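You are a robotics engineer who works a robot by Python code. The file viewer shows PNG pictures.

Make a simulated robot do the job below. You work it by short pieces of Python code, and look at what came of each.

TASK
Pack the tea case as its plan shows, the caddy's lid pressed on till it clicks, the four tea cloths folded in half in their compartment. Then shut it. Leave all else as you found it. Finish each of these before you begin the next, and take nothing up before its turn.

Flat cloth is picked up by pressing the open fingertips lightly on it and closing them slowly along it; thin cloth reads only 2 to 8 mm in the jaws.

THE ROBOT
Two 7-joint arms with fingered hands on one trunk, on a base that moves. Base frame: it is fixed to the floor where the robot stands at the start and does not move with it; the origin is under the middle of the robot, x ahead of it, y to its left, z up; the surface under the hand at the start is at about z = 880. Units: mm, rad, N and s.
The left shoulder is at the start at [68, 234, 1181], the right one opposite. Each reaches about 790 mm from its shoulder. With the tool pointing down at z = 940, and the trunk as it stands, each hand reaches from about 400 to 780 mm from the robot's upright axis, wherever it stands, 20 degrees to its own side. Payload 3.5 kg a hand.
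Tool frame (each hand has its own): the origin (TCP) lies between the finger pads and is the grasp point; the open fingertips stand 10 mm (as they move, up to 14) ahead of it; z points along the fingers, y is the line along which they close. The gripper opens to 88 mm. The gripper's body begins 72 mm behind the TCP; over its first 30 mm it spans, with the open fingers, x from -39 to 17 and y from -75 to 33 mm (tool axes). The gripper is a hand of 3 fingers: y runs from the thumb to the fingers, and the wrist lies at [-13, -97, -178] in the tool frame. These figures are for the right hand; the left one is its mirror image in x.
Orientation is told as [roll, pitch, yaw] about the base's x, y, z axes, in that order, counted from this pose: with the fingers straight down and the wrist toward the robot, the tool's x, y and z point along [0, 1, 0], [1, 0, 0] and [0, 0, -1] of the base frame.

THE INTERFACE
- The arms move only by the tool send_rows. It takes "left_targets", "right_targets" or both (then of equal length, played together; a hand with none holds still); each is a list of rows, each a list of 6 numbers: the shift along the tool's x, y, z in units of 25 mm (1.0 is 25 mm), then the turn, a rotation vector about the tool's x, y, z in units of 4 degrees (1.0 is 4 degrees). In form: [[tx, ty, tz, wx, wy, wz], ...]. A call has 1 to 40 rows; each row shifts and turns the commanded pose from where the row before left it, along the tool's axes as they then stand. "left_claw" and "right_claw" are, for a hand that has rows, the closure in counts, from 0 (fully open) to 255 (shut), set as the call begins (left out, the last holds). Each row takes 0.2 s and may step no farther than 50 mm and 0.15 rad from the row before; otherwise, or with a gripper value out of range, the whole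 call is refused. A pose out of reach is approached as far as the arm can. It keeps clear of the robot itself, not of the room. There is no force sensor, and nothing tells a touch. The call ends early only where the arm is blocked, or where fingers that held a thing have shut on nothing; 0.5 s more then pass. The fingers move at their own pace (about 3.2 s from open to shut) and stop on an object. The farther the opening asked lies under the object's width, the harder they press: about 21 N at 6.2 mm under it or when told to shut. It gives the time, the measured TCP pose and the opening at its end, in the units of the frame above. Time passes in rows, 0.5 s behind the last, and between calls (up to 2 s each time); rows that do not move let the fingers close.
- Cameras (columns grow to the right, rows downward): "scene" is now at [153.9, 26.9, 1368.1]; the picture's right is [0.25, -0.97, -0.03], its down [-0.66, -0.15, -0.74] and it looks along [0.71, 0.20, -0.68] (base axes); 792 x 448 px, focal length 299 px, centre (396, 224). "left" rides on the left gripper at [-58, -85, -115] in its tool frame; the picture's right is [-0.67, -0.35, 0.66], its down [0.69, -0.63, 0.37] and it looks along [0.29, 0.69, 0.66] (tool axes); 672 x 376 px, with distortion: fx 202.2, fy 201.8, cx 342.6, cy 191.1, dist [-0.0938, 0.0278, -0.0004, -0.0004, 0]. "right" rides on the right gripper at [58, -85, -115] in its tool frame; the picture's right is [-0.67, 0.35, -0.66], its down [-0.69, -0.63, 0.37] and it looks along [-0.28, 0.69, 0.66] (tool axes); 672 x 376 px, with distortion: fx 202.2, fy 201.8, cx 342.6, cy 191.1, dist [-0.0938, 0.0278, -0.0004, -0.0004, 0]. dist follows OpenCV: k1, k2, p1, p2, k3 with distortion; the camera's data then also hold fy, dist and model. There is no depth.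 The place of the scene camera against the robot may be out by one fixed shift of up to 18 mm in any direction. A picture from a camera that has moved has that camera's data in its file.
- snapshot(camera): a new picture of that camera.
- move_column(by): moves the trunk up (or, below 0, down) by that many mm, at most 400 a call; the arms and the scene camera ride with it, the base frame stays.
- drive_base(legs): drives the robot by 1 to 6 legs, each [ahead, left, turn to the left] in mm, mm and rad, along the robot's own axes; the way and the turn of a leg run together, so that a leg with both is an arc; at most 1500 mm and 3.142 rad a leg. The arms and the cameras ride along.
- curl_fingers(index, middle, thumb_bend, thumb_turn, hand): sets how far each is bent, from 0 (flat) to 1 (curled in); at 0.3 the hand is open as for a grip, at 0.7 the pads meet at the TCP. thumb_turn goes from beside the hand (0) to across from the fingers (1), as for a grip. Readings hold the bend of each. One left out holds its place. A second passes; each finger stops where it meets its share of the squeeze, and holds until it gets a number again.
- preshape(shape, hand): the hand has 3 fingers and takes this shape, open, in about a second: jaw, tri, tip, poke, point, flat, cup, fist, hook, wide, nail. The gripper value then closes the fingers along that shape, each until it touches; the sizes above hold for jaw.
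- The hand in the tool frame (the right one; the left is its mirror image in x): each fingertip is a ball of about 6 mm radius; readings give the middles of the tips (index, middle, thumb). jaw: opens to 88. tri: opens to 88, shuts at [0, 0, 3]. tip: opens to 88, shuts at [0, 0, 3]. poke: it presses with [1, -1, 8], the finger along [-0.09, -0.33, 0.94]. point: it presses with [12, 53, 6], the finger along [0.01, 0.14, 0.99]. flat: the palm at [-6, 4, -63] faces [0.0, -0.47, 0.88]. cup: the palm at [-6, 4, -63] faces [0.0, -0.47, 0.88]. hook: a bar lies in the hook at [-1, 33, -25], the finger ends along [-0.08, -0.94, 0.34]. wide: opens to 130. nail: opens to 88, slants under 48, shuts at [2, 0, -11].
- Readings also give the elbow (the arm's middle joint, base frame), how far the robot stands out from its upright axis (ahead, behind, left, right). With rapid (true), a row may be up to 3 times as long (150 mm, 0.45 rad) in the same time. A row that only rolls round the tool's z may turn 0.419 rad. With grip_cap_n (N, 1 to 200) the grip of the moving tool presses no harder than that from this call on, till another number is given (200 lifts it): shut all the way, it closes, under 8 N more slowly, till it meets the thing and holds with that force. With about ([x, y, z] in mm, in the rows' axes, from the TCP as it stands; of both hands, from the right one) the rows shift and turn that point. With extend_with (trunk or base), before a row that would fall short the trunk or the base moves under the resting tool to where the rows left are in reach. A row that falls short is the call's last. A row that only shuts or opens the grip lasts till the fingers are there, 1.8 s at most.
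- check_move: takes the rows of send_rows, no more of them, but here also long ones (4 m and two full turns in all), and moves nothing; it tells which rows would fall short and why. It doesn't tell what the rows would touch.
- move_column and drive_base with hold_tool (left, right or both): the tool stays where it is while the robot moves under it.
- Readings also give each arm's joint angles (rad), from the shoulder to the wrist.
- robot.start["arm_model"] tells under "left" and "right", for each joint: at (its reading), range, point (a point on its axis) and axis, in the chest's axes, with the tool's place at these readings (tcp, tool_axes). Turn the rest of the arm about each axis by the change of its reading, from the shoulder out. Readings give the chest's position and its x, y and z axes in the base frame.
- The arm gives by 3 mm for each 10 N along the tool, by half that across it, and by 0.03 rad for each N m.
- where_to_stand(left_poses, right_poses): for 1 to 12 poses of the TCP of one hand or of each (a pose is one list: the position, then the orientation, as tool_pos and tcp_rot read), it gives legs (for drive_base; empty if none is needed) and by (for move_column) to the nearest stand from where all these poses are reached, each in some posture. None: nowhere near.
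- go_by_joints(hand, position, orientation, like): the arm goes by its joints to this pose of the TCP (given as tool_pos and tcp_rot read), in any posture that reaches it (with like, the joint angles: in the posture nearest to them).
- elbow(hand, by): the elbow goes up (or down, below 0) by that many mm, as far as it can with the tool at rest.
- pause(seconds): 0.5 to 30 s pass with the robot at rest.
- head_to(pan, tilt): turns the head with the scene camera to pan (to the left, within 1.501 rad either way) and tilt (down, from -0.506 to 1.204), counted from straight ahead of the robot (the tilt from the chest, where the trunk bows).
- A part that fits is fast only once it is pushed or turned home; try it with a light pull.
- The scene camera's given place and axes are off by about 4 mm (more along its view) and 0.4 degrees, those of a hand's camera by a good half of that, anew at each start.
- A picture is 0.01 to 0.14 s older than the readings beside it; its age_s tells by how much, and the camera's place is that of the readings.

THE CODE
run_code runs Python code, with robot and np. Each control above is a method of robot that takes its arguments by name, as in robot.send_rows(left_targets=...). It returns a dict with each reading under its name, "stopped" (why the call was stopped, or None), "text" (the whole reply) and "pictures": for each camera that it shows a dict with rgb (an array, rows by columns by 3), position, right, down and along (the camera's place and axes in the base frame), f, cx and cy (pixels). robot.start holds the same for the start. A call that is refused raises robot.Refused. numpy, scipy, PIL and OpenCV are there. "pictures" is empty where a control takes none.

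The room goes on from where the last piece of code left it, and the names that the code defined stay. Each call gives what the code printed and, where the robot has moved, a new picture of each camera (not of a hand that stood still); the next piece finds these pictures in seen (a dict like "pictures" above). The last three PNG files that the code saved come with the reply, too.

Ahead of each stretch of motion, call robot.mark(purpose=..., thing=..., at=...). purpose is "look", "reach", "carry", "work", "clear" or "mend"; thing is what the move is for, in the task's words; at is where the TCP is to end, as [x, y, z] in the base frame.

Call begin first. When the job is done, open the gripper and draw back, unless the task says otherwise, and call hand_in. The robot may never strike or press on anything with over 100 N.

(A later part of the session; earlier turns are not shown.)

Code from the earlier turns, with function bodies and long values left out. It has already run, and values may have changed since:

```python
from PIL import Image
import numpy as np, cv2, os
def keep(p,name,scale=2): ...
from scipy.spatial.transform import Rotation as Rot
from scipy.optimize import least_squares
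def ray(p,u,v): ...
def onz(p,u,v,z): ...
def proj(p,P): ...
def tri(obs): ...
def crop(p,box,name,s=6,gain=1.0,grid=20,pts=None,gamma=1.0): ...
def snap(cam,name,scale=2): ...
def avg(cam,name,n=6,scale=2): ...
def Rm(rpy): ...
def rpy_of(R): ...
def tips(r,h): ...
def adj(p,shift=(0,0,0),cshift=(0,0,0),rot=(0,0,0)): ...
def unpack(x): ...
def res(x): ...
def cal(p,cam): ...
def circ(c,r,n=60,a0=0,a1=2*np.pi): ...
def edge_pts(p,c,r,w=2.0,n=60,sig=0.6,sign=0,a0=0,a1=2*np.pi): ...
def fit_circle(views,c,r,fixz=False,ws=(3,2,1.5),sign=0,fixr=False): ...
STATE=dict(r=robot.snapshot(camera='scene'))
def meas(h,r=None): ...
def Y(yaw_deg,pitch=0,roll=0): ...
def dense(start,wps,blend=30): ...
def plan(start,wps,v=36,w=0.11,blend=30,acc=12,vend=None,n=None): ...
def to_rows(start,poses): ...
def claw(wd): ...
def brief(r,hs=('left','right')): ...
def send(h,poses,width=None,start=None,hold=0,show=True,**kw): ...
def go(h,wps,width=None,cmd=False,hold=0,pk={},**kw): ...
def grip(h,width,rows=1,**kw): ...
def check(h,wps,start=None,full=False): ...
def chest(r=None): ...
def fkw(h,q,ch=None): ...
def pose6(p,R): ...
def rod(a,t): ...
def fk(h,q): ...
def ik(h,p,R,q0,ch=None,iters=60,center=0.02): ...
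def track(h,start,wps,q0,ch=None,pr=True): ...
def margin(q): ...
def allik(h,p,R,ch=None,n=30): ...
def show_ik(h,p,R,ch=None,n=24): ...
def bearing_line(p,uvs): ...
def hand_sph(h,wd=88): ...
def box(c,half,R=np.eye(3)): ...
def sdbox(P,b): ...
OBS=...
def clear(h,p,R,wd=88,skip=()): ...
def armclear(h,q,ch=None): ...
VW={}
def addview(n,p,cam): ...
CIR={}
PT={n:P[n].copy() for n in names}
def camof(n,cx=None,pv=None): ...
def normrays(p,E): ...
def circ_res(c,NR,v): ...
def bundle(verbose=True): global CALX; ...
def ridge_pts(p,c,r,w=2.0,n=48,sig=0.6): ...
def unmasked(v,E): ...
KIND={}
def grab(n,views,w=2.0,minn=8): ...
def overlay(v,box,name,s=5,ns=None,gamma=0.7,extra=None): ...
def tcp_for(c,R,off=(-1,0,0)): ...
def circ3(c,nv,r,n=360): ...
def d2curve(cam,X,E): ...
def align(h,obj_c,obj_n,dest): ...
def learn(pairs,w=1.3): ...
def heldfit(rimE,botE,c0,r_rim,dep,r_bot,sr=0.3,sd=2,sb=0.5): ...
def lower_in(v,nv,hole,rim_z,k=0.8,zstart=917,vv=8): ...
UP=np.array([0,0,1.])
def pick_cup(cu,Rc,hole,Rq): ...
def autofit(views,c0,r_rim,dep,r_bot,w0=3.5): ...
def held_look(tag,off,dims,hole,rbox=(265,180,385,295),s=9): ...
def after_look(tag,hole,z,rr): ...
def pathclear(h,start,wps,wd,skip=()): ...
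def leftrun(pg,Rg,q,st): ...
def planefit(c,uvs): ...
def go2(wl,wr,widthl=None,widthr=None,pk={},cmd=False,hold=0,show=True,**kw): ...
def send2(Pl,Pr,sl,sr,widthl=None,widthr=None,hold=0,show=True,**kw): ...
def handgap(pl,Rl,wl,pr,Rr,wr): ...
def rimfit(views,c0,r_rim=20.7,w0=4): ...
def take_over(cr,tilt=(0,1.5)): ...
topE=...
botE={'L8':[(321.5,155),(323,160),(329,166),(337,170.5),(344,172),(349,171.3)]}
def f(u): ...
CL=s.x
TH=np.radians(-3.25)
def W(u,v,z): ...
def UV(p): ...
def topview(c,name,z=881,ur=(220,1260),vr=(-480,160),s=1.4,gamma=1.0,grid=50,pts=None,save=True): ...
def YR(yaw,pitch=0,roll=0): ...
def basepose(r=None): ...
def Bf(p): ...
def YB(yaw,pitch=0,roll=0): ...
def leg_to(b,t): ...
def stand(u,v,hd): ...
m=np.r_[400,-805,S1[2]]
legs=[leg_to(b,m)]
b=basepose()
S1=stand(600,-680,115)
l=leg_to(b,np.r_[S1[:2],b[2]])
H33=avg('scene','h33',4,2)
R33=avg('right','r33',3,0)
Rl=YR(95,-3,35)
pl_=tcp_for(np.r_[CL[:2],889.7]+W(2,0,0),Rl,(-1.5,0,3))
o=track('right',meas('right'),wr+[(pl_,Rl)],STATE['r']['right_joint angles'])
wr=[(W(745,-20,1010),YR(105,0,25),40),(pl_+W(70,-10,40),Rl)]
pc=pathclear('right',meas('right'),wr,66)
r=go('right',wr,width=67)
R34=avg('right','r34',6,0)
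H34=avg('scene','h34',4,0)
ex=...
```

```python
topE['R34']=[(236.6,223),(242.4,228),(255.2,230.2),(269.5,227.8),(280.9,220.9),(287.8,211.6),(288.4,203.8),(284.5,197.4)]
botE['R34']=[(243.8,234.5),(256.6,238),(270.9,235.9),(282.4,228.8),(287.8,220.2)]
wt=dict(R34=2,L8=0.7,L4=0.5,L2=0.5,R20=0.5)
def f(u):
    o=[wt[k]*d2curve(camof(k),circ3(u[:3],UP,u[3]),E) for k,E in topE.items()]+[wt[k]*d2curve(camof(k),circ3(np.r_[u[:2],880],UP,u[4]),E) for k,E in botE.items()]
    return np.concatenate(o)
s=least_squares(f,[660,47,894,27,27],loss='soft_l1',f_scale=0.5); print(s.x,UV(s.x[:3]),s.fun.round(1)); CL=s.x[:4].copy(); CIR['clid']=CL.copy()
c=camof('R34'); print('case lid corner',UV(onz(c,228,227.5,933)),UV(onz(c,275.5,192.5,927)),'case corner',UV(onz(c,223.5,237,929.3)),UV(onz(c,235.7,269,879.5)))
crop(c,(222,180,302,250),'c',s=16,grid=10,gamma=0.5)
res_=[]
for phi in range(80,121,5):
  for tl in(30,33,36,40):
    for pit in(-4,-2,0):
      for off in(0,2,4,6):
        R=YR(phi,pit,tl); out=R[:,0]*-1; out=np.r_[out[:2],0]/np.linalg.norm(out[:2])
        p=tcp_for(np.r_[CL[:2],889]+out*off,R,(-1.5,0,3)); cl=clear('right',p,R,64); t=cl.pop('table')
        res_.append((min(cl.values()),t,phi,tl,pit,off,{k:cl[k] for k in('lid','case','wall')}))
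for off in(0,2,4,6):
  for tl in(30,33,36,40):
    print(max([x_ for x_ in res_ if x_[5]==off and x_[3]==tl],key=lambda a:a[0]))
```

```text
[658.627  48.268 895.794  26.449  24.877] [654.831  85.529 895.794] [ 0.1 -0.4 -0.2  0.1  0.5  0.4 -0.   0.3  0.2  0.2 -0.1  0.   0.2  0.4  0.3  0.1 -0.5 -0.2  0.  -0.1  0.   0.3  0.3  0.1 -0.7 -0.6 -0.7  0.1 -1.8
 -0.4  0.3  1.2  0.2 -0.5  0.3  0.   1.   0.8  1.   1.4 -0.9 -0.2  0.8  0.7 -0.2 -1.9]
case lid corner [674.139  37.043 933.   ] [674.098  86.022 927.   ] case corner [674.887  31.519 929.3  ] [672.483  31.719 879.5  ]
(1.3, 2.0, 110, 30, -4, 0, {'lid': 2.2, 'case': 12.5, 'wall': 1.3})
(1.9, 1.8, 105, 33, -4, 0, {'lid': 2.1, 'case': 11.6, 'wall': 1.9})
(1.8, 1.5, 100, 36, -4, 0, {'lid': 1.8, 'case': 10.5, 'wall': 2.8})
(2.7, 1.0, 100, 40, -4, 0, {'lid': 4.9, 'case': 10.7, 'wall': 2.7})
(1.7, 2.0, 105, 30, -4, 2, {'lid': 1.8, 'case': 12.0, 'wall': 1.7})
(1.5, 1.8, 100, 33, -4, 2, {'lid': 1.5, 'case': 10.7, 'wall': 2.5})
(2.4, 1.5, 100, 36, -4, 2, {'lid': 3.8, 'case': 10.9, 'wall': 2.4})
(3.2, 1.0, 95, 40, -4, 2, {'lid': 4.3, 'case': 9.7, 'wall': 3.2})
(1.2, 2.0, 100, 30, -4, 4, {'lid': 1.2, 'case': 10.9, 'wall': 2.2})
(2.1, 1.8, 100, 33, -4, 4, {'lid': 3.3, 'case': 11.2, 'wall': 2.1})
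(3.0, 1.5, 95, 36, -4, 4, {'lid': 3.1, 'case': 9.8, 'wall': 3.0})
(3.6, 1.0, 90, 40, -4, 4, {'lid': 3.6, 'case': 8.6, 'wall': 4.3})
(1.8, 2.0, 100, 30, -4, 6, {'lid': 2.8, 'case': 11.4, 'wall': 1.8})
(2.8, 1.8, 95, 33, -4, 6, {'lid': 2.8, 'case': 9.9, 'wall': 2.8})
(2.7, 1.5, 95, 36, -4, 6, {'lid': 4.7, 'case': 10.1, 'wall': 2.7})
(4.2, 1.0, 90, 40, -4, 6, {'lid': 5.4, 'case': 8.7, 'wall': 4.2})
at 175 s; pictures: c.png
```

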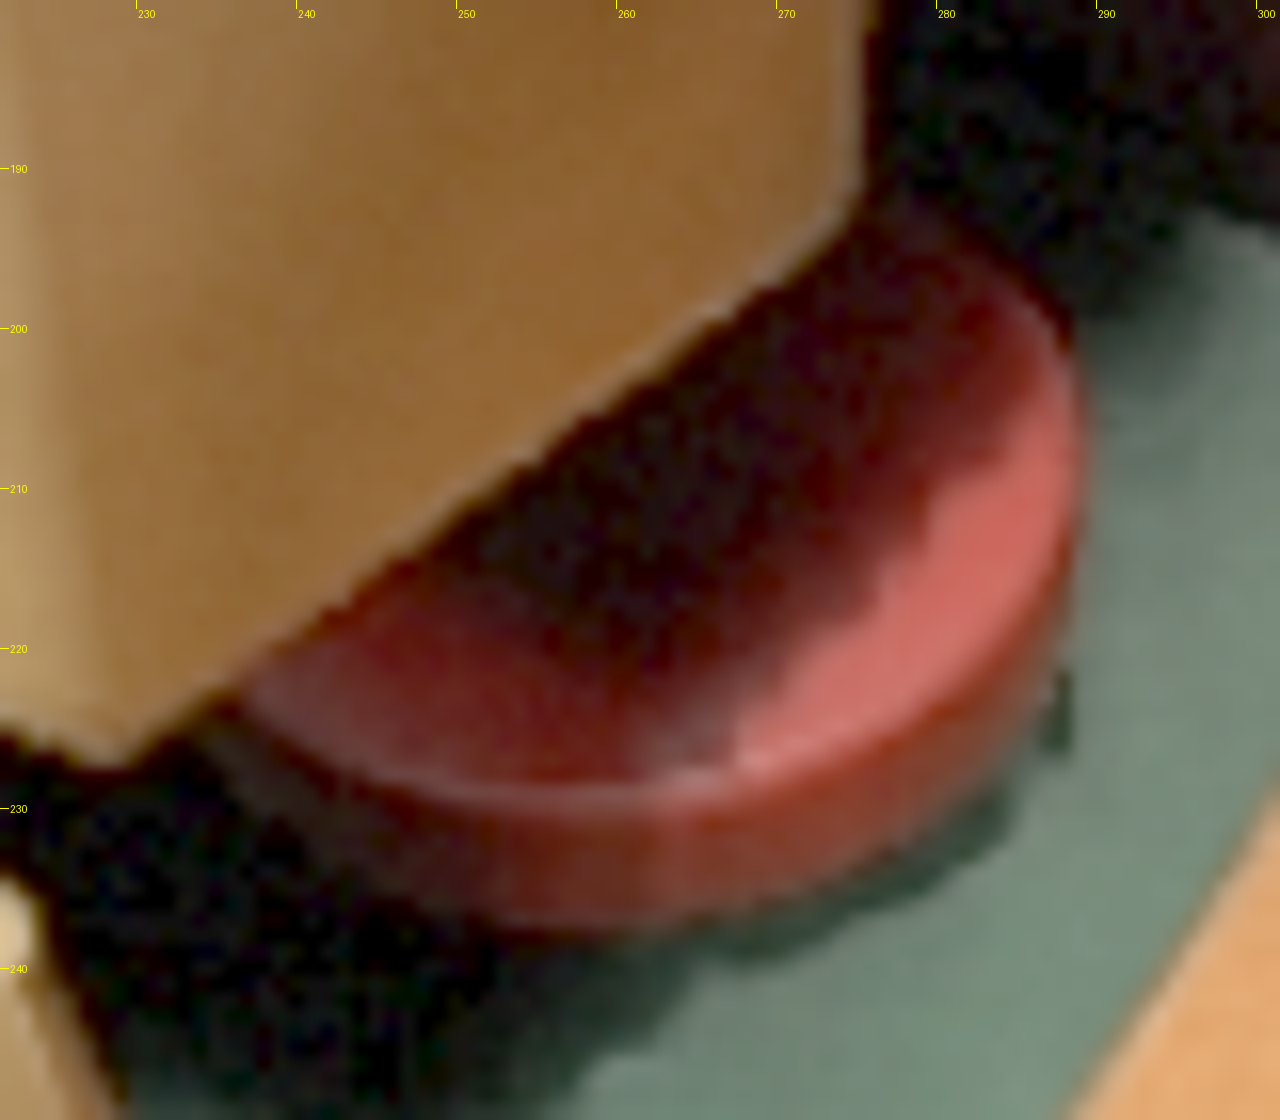

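```python
import inspect
print(CL, OBS if len(str(OBS))<3000 else type(OBS))
print(CIR.keys())
print(meas('right'))
```

```text
[658.627  48.268 895.794  26.449] {'table': (array([ 732.632, -194.848,  859.5  ]), array([481. , 289.5,  20. ]), array([[ 0.998,  0.057,  0.   ],
       [-0.057,  0.998, -0.   ],
       [-0.   ,  0.   ,  1.   ]])), 'lid': (array([ 477.086,   49.72 , 1079.082]), array([198. ,  24.8, 150.3]), array([[ 0.998,  0.056,  0.007],
       [-0.057,  0.991,  0.123],
       [ 0.   , -0.124,  0.992]])), 'handle': (array([ 479.792,   70.913, 1250.   ]), array([68.,  8., 24.]), array([[ 0.998,  0.057,  0.   ],
       [-0.057,  0.998, -0.   ],
       [-0.   ,  0.   ,  1.   ]])), 'case': (array([ 466.847, -144.7  ,  904.5  ]), array([197.7, 148.5,  24.8]), array([[ 0.998,  0.057,  0.   ],
       [-0.057,  0.998, -0.   ],
       [-0.   ,  0.   ,  1.   ]])), 'wall': (array([1575.026, 1049.395, 1000.   ]), array([1000., 1000., 1000.]), array([[ 0.998,  0.057,  0.   ],
       [-0.057,  0.998, -0.   ],
       [-0.   ,  0.   ,  1.   ]])), 'back': (array([1393.363, -579.926, 1000.   ]), array([ 200., 2000., 1000.]), array([[ 0.998,  0.057,  0.   ],
       [-0.057,  0.998, -0.   ],
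       [-0.   ,  0.   ,  1.   ]])), 'pot': (array([502.119, -65.071, 930.   ]), array([34., 34., 44.]), array([[ 0.998,  0.057,  0.   ],
       [-0.057,  0.998, -0.   ],
       [-0.   ,  0.   ,  1.   ]]))}
dict_keys(['h_pot', 'h_cad', 'h_c1', 'h_c2', 'h_c3', 'h_c4', 'pot', 'cup1', 'cup2', 'caddy', 'strainer', 'plid', 'potin', 'strin', 'cadin', 'cupA', 'cupB', 'in_c1', 'in_c2', 'in_c3', 'in_c4', 'clid'])
(array([736.2,  33.2, 932.5]), array([[-0.82 , -0.035, -0.572],
       [-0.06 ,  0.998,  0.024],
       [ 0.57 ,  0.054, -0.82 ]]))
at 175 s; pictures: none, as the robot has not moved
```

```python
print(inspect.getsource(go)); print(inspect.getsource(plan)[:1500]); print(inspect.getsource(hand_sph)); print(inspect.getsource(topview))
a=avg('right','r35',4,2); addview('R35',a,'right'); b=avg('scene','h35',4,2); addview('H35',b,'scene')
print(CIR['caddy'],CIR['cadin'],CIR['clid'],CIR['h_cad'])
```

```text
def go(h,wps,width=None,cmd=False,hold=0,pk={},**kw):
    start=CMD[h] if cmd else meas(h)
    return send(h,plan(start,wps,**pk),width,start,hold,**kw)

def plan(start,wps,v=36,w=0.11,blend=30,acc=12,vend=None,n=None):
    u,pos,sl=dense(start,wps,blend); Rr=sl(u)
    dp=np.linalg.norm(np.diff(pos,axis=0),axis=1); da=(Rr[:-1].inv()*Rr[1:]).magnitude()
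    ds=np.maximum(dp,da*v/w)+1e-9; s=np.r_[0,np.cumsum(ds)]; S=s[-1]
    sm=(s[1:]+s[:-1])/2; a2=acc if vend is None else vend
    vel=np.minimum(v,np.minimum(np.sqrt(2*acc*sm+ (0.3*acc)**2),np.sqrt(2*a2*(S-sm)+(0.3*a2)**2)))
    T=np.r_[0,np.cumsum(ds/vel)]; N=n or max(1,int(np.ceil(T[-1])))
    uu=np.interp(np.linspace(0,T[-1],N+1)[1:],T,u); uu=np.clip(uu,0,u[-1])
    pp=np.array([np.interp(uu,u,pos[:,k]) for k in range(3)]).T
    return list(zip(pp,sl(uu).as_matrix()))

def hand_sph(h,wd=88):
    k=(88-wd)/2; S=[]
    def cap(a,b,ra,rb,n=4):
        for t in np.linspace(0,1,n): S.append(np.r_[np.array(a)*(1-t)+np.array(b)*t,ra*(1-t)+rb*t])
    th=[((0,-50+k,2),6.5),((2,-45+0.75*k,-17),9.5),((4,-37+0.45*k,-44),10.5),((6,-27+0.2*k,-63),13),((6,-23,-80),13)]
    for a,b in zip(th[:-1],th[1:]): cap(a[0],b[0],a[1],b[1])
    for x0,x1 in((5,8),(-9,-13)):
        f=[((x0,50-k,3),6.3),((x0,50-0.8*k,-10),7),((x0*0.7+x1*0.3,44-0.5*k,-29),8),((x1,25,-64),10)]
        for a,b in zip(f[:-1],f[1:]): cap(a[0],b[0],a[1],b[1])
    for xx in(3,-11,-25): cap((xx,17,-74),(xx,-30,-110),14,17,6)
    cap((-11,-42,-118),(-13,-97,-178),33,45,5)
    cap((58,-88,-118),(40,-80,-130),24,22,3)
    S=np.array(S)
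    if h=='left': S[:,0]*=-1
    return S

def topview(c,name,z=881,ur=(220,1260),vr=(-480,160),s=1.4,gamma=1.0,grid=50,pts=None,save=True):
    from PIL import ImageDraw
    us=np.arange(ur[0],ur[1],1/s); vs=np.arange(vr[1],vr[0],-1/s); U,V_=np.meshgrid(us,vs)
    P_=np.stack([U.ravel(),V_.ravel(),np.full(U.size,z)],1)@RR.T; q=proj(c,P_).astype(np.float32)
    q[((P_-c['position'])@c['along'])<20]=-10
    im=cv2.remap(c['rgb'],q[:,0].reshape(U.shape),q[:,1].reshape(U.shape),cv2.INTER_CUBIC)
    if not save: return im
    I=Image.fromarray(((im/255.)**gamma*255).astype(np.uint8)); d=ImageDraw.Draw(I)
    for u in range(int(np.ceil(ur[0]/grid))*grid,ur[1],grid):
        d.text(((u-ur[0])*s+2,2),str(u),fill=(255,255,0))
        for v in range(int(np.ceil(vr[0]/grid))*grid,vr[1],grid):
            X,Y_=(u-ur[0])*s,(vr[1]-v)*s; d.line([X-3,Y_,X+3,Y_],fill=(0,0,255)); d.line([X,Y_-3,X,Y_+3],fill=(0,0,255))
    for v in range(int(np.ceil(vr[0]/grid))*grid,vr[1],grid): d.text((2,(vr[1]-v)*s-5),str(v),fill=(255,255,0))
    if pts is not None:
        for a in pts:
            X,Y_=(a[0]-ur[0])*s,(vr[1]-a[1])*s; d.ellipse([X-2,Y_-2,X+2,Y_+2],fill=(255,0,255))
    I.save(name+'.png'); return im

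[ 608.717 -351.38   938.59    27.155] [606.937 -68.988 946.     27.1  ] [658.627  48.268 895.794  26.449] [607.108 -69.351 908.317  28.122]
at 175 s; pictures: r35.png, h35.png
```

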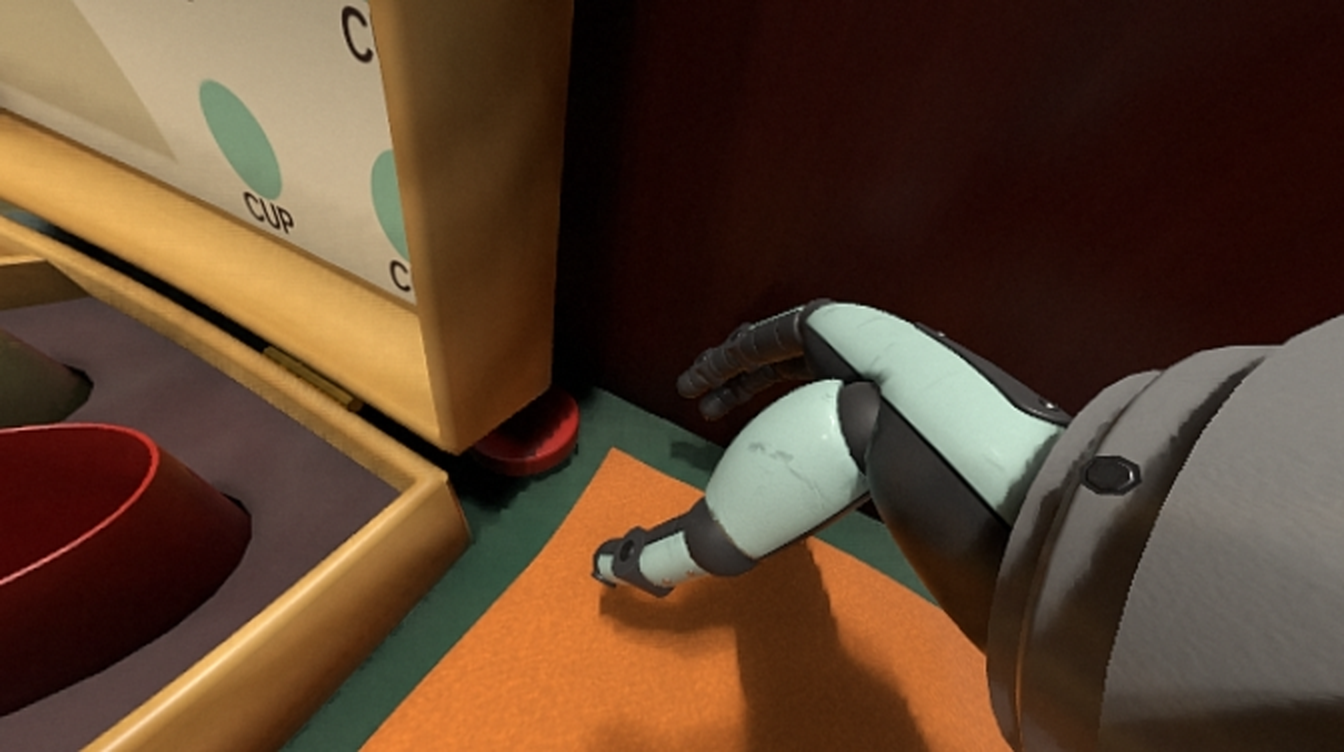

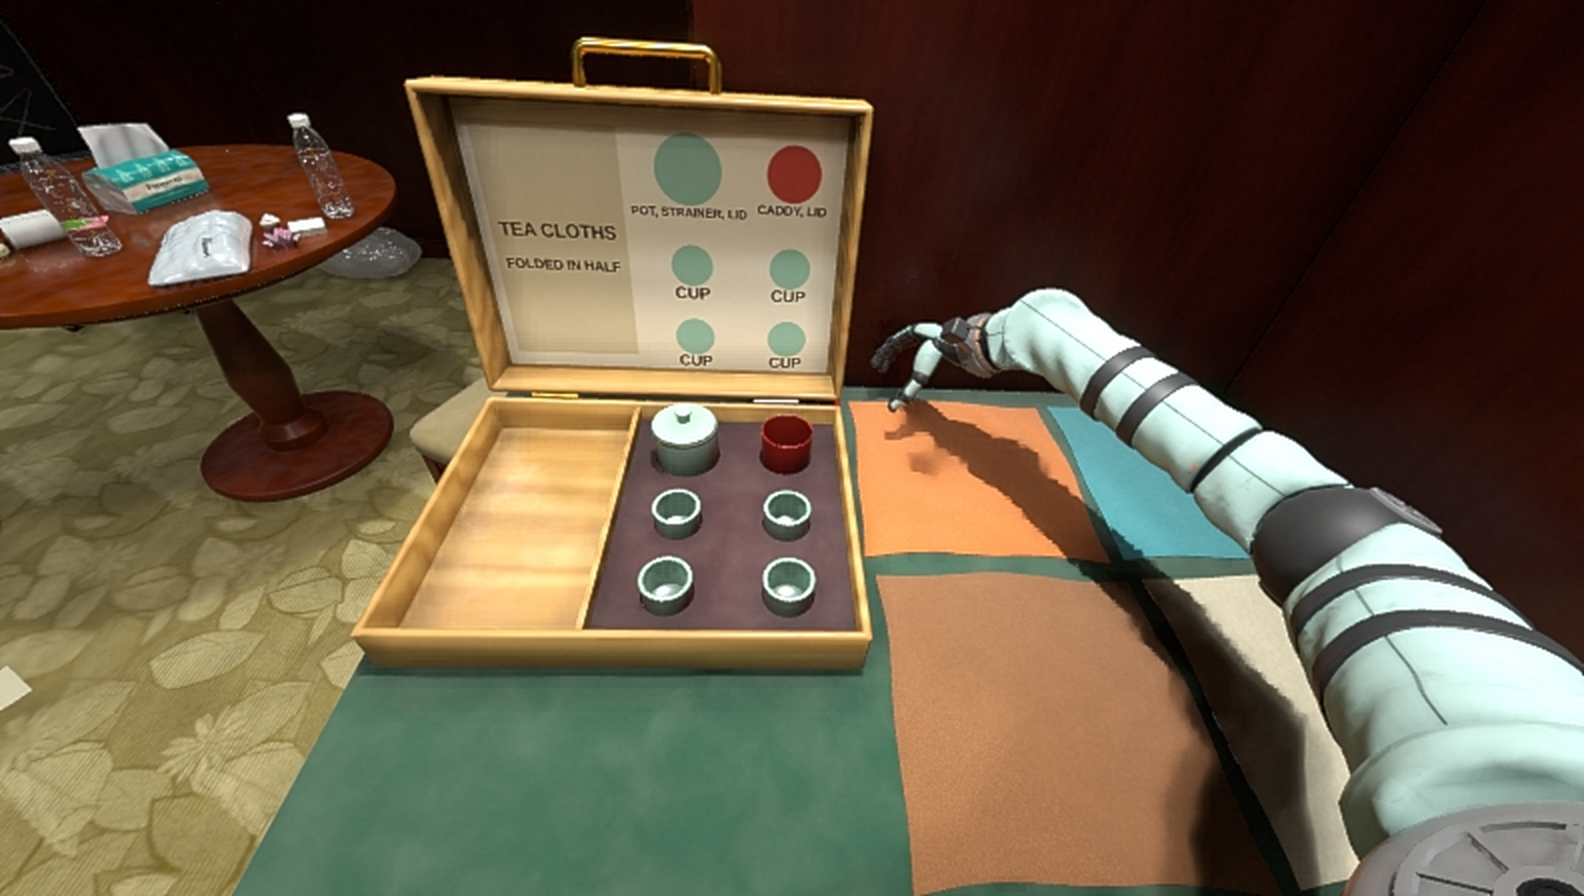

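```python
c=camof('R35')
ex=np.vstack([circ(CL[:3],CL[3],40),circ([CL[0],CL[1],879.5],24.9,40),circ([CL[0],CL[1],888],CL[3],40)])
crop(c,(220,180,310,260),'c',s=12,gamma=0.5,grid=10)
crop(c,(220,180,310,260),'c2',s=12,gamma=0.5,grid=10,pts=proj(c,ex))
```

```text
at 175 s; pictures: c.png, c2.png
```

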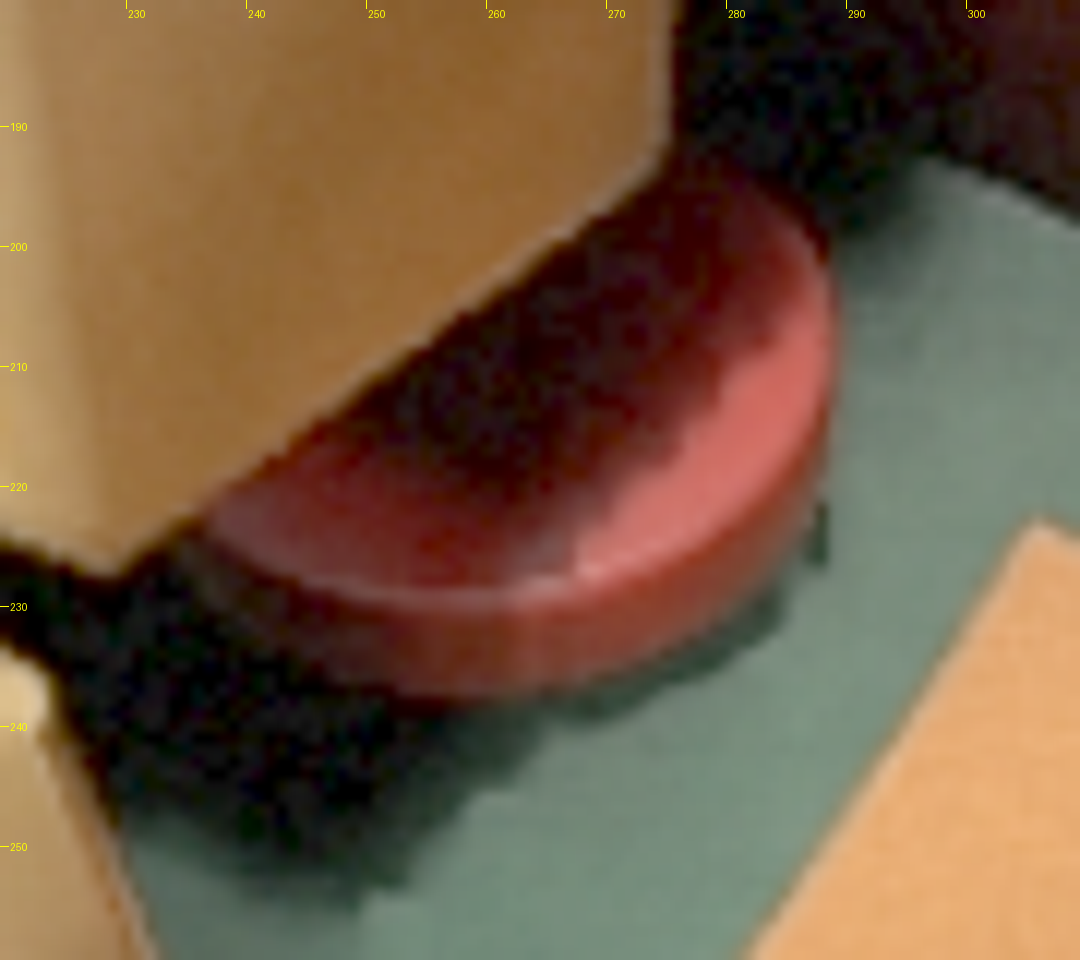

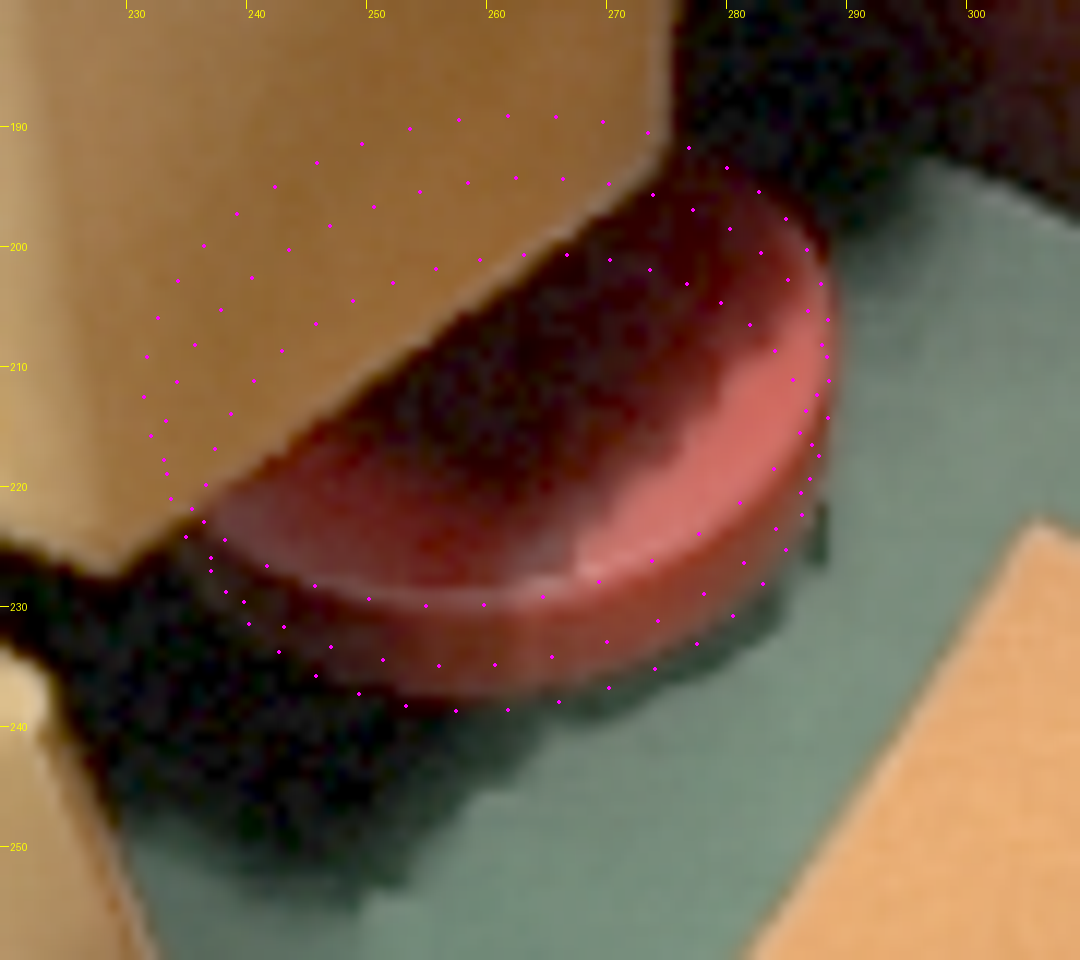

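```python
c=camof('R35')
top=np.array([(238,223.5),(241,226),(245,228),(250,229.3),(255,229.7),(260,229.5),(265,228.7),(270,227),(275,224.5),(280,221),(284,217),(287,212),(288.5,207),(288,202),(285,197.5),(281,194)])
bot=np.array([(240,231),(245,234.5),(250,236.5),(255,237.4),(260,237.3),(265,236.6),(270,235.3),(275,233),(280,229.3),(284,224.5)])
def f(v,zb): return np.r_[d2curve(c,circ(v[:3],v[3],200),top),d2curve(c,circ([v[0],v[1],zb],v[3],200),bot)]
for zb in (879.5,883,886):
    s=least_squares(f,CL,args=(zb,)); print(zb,s.x.round(1),UV(s.x[:3]).round(1),np.std(s.fun).round(2))
print(c['position'],UV(c['position']))
for n in ('R34','L9','H34'): print(n,UV(camof(n)['position']))
print([k for k in VW])
for px,z in (((229,227),930),((275,192),927),((229,227),934),((275,192),923)): print(px,z,UV(onz(c,px,z)).round(1))
```

```text
879.5 [655.4  51.2 891.9  27.2] [651.4  88.2 891.9] 0.32
883 [657.5  49.  895.2  26.6] [653.6  86.2 895.2] 0.32
886 [659.2  47.2 898.   26.2] [655.5  84.5 898. ] 0.32
[ 757.119  -53.541 1051.051] [ 758.937  -10.532 1051.051]
R34 [ 758.937  -10.532 1051.051]
L9 [ 212.959  -44.91  1070.934]
H34 [ 585.417 -516.619 1353.767]
['S0', 'H1', 'H2', 'H3', 'H4', 'H5', 'R1', 'R2', 'L1', 'R3', 'H6', 'R4', 'R5', 'H7', 'R6', 'H8', 'R7', 'R8', 'H9', 'R9', 'R10', 'H10', 'R11', 'H11', 'R12', 'R13', 'H13', 'R14', 'H14', 'R15', 'R16', 'H16', 'R17', 'R18', 'H18', 'R19', 'H19', 'R20', 'R21', 'R22', 'H22', 'R23', 'HB', 'H24', 'L2', 'R24', 'L3', 'L4', 'L5', 'H25', 'L6', 'R25', 'L7', 'R27', 'H27', 'R28', 'L8', 'H29', 'L9', 'R29', 'R30', 'H30', 'H31', 'H32', 'H33', 'R33', 'R34', 'H34', 'R35', 'H35']
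Traceback (most recent call last):
  File "code83", line 10, in <module>
    for px,z in (((229,227),930),((275,192),927),((229,227),934),((275,192),923)): print(px,z,UV(onz(c,px,z)).round(1))
                                                                                                 ~~~^^^^^^^^
TypeError: onz() missing 1 required positional argument: 'z'
at 175 s; pictures: none, as the robot has not moved
```

```python
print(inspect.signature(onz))
A=[655.4,51.2,891.9,27.2]; B=CL
for n in ['L9','L8','L7','L6','L5','L4','L3','L2']:
    cc=camof(n); print(n,UV(cc['position']).round(0),proj(cc,np.array(A[:3])).round(0))
cc=camof('L9'); u=proj(cc,np.array(A[:3]))[0].astype(int)
box=(u[0]-25,u[1]-20,u[0]+25,u[1]+20)
crop(cc,box,'c',s=20,gamma=0.45,grid=10)
crop(cc,box,'c2',s=20,gamma=0.45,grid=10,pts=proj(cc,np.vstack([circ(A[:3],A[3],24),circ([A[0],A[1],879.5],A[3],24)])))
crop(cc,box,'c3',s=20,gamma=0.45,grid=10,pts=proj(cc,np.vstack([circ(B[:3],B[3],24),circ([B[0],B[1],884],B[3],24)])))
```

```text
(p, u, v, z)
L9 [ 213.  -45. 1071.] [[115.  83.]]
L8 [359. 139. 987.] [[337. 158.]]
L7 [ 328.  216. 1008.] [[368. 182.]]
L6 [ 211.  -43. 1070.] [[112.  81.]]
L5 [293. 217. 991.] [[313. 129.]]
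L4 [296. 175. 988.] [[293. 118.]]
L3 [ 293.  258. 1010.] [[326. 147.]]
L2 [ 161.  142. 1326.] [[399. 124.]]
at 175 s; pictures: c.png, c2.png, c3.png
```

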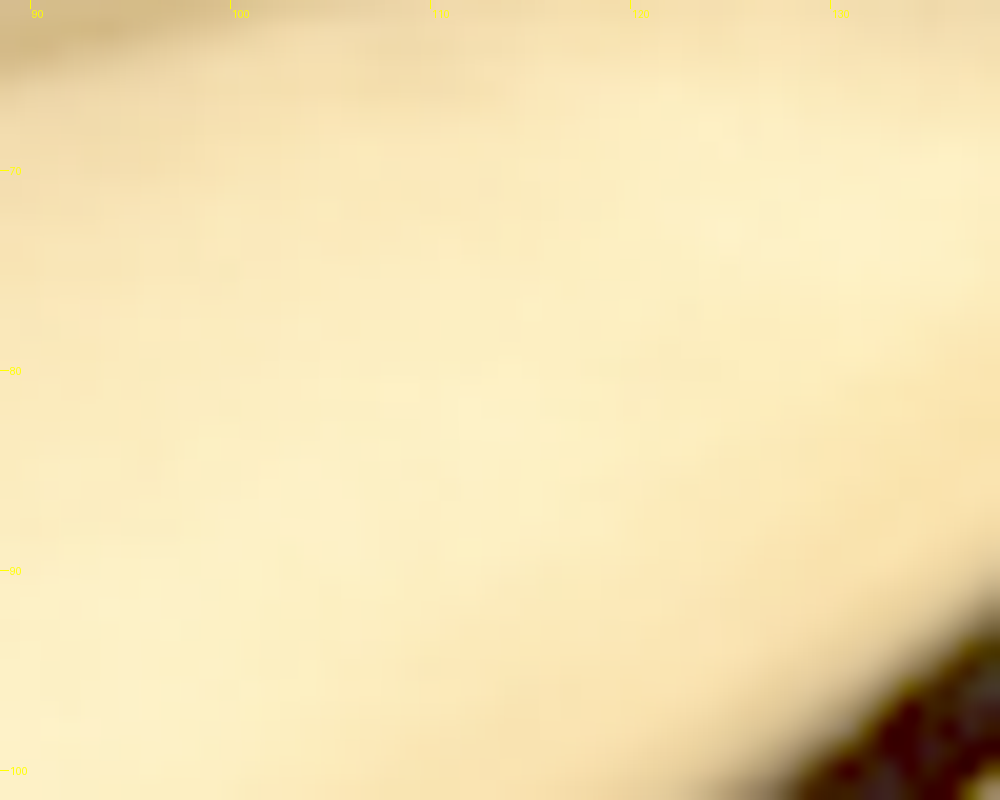

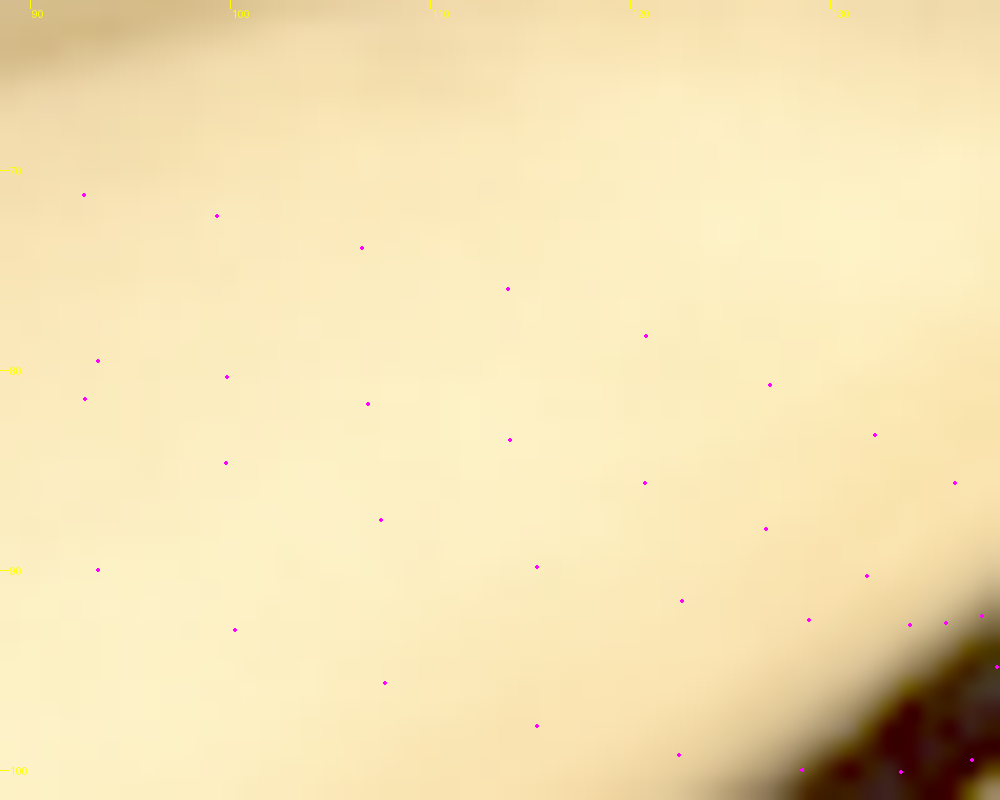

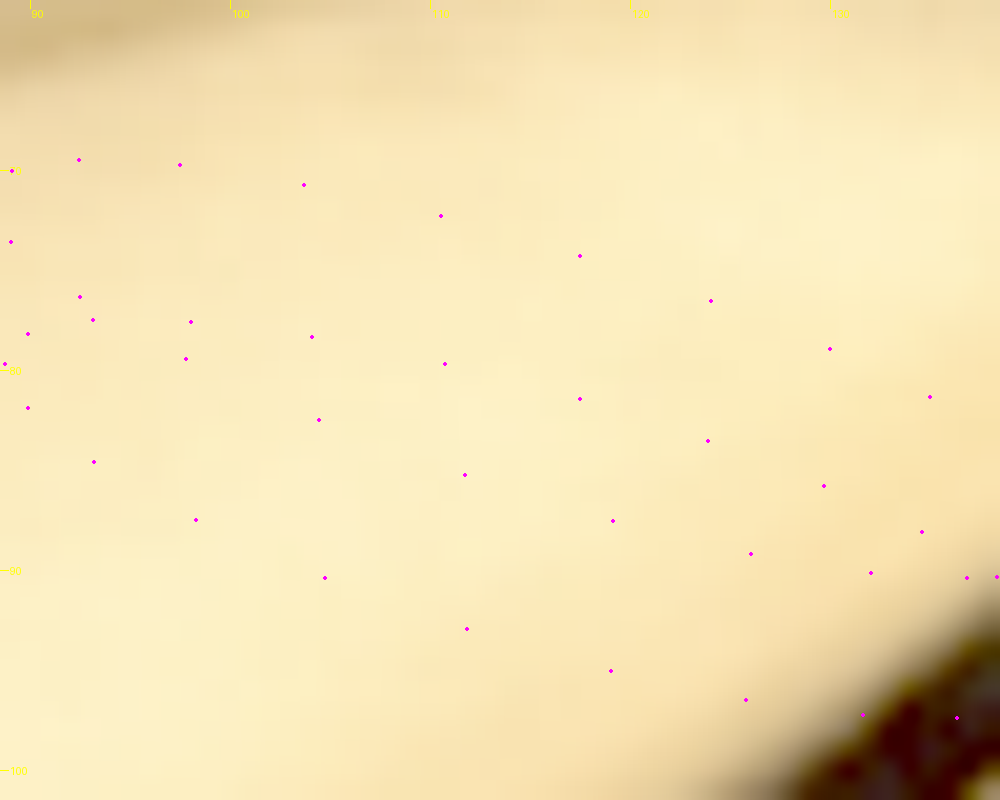

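```python
ims=[]
for n in ['L8','L7','L5','L4']:
    cc=camof(n); u=proj(cc,np.array(A[:3]))[0].astype(int)
    box=(u[0]-22,u[1]-18,u[0]+22,u[1]+18); row=[]
    for pts in (None,proj(cc,np.vstack([circ(A[:3],A[3],24),circ([A[0],A[1],879.5],A[3],24)])),proj(cc,np.vstack([circ(B[:3],B[3],24),circ([B[0],B[1],884],B[3],24)]))):
        crop(cc,box,'t',s=10,gamma=0.4,grid=10,pts=pts); row.append(np.array(Image.open('t.png')))
    ims.append(np.hstack(row))
Image.fromarray(np.vstack(ims)).save('t.png')
```

```text
at 175 s; pictures: t.png
```

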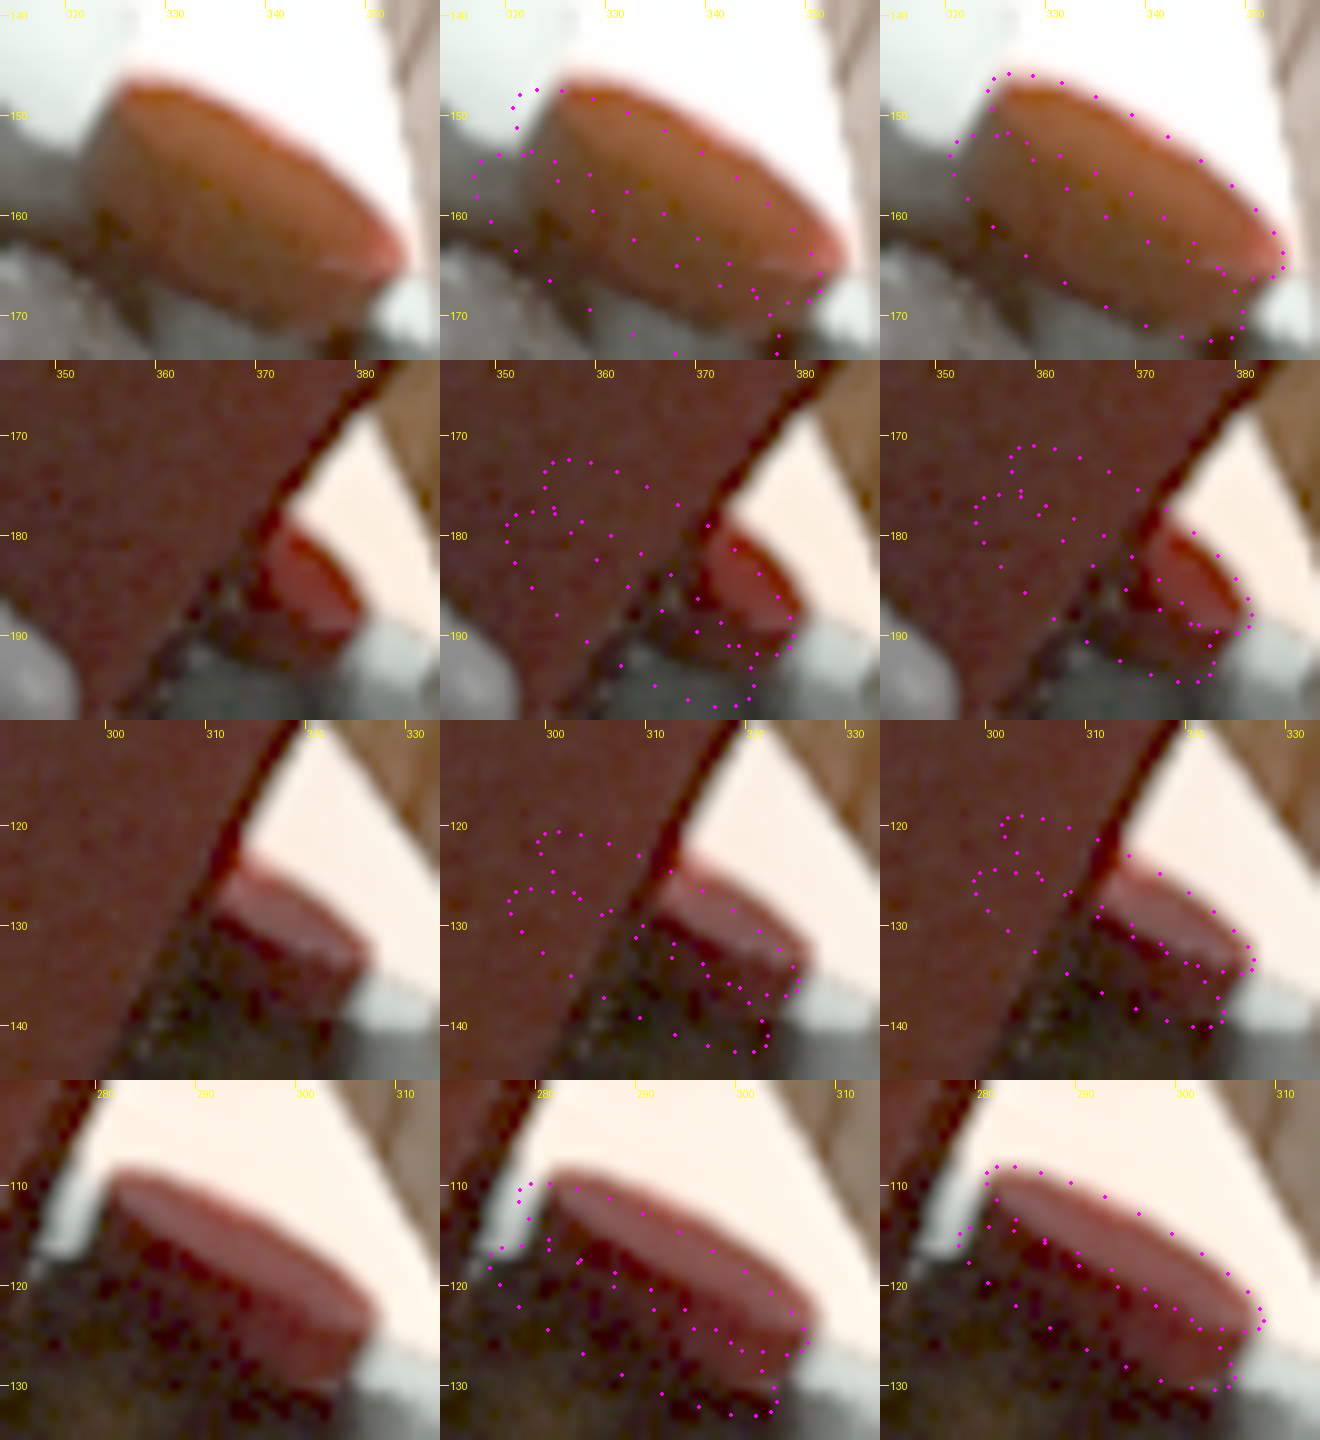

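```python
for px,z in (((229,227),930),((275,192),927),((229,227),934),((275,192),923)): print(px,z,UV(onz(camof('R35'),*px,z)).round(1))
lc,lh,lR=OBS['lid']; OBS['lid']=(lc+lR[:,0]*0.75,lh+np.array([0.75,0,0]),lR)
st=meas('right')
for yaw,pit,rol,off in ((95,-4,36,5),(95,-3,36,5),(92,-3,38,5),(95,-3,38,4)):
    Rg=YR(yaw,pit,rol); out=-Rg[:,0].copy(); out[2]=0; out/=np.linalg.norm(out)
    pg=tcp_for(np.r_[CL[:2],889.7]+out*off,Rg,(-1.5,0,3))
    pre=pg+out*40+[0,0,8]
    print((yaw,pit,rol,off),UV(pg).round(1),UV(pre).round(1),pathclear('right',st,[(pre,Rg,15),(pg,Rg)],64))
    for nm,t in (('idx',(5,38,3)),('mid',(-9,38,3)),('th',(0,-38,2))): print('   ',nm,(UV(pg+Rg@np.array(t))-np.r_[UV(CL[:3])[:2],0]).round(1))
```

```text
(229, 227) 930 [672.2  38.9 930. ]
(275, 192) 927 [673.4  86.3 927. ]
(229, 227) 934 [675.1  37.3 934. ]
(275, 192) 923 [670.6  89.4 923. ]
(95, -4, 36, 5) [660.4  86.  893. ] [700.   91.5 901. ] {'table': 2.2, 'lid': 2.5, 'handle': 251.1, 'case': 10.0, 'wall': -1.2, 'back': 329.2, 'pot': 127.0}
    idx [ -3.6  37.7 896.2]
    mid [  7.7  39.3 888. ]
    th [  7.6 -37.2 888.7]
(95, -3, 36, 5) [660.4  86.  893. ] [700.  91. 901.] {'table': 1.5, 'lid': 2.0, 'handle': 249.0, 'case': 10.2, 'wall': -0.9, 'back': 329.3, 'pot': 127.0}
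    idx [ -3.6  37.8 895.5]
    mid [  7.7  39.2 887.3]
    th [  7.7 -37.3 889.4]
(92, -3, 38, 5) [660.5  85.8 893. ] [700.4  88.8 901. ] {'table': 1.3, 'lid': 2.2, 'handle': 250.1, 'case': 9.4, 'wall': 1.5, 'back': 329.3, 'pot': 125.1}
    idx [ -1.5  37.9 895.7]
    mid [  9.6  38.8 887.1]
    th [  5.7 -37.7 889.4]
(95, -3, 38, 4) [659.5  85.9 893. ] [699.1  91.  901. ] {'table': 1.3, 'lid': 2.6, 'handle': 251.5, 'case': 10.1, 'wall': -0.9, 'back': 328.6, 'pot': 126.1}
    idx [ -4.4  37.7 895.7]
    mid [  6.5  39.1 887.1]
    th [  6.7 -37.4 889.4]
at 175 s; pictures: none, as the robot has not moved
```

```python
Rg=YR(94,-4,37); out=-Rg[:,0].copy(); out[2]=0; out/=np.linalg.norm(out)
pg=tcp_for(np.r_[CL[:2],889.5]+out*4.5,Rg,(-1.5,0,3)); ug=UV(pg)
pre=W(ug[0]+34,ug[1]-0.5,ug[2]+6)
wps=[(pre,Rg,15),(pg,Rg)]
m=pathclear('right',st,wps,64); print(ug.round(1),m); assert min(m.values())>1
print(check('right',wps))
robot.mark(purpose='reach',thing="caddy's lid",at=[float(x) for x in pg])
r=go('right',wps,width=63,pk=dict(v=16,acc=8,vend=2))
a=avg('right','r36',4,2); addview('R36',a,'right')
c=camof('R36'); p_,R_=meas('right'); print(UV(p_).round(1),r['right_fingertips'])
u=proj(c,CL[:3])[0].astype(int)
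crop(c,(u[0]-70,u[1]-60,u[0]+90,u[1]+70),'c',s=7,gamma=0.5,grid=10,pts=proj(c,circ(CL[:3],CL[3],40)))
```

```text
[659.9  85.9 892.8] {'table': 1.8, 'lid': 2.3, 'handle': 251.9, 'case': 9.6, 'wall': 3.2, 'back': 330.2, 'pot': 125.9}
every row is in reach
right fingertips at the last pose, as now bent (base frame): [[658.0, 88.0, 897.0], [669.0, 90.0, 889.0], [663.0, 9.0, 889.0]]
{'stopped': None, 'text': 'every row is in reach\nright fingertips at the last pose, as now bent (base frame): [[658.0, 88.0, 897.0], [669.0, 90.0, 889.0], [663.0, 9.0, 889.0]]', 'every row is in reach': '', 'right fingertips at the last pose, as now bent (base frame)': [[658.0, 88.0, 897.0], [669.0, 90.0, 889.0], [663.0, 9.0, 889.0]], 'pictures': {}}
t 177.7 stopped None
 right pos [666.1, 45.0, 893.4] rot [37.2, -4.5, 89.3] w 62.4 elbow [891.0, -328.0, 1038.0] q [0.77, 0.92, -0.47, 1.11, 1.45, -0.73, 0.77]
 chest [561.6, -707.9, 1167.9] base [562.1, -712.5, 1.937]
[662.5  82.7 893.4] [[4.9, 37.4, 3.7], [-9.6, 36.8, 3.0], [0.0, -37.9, 2.2]]
at 178 s; pictures: scene, right, r36.png, c.png
```

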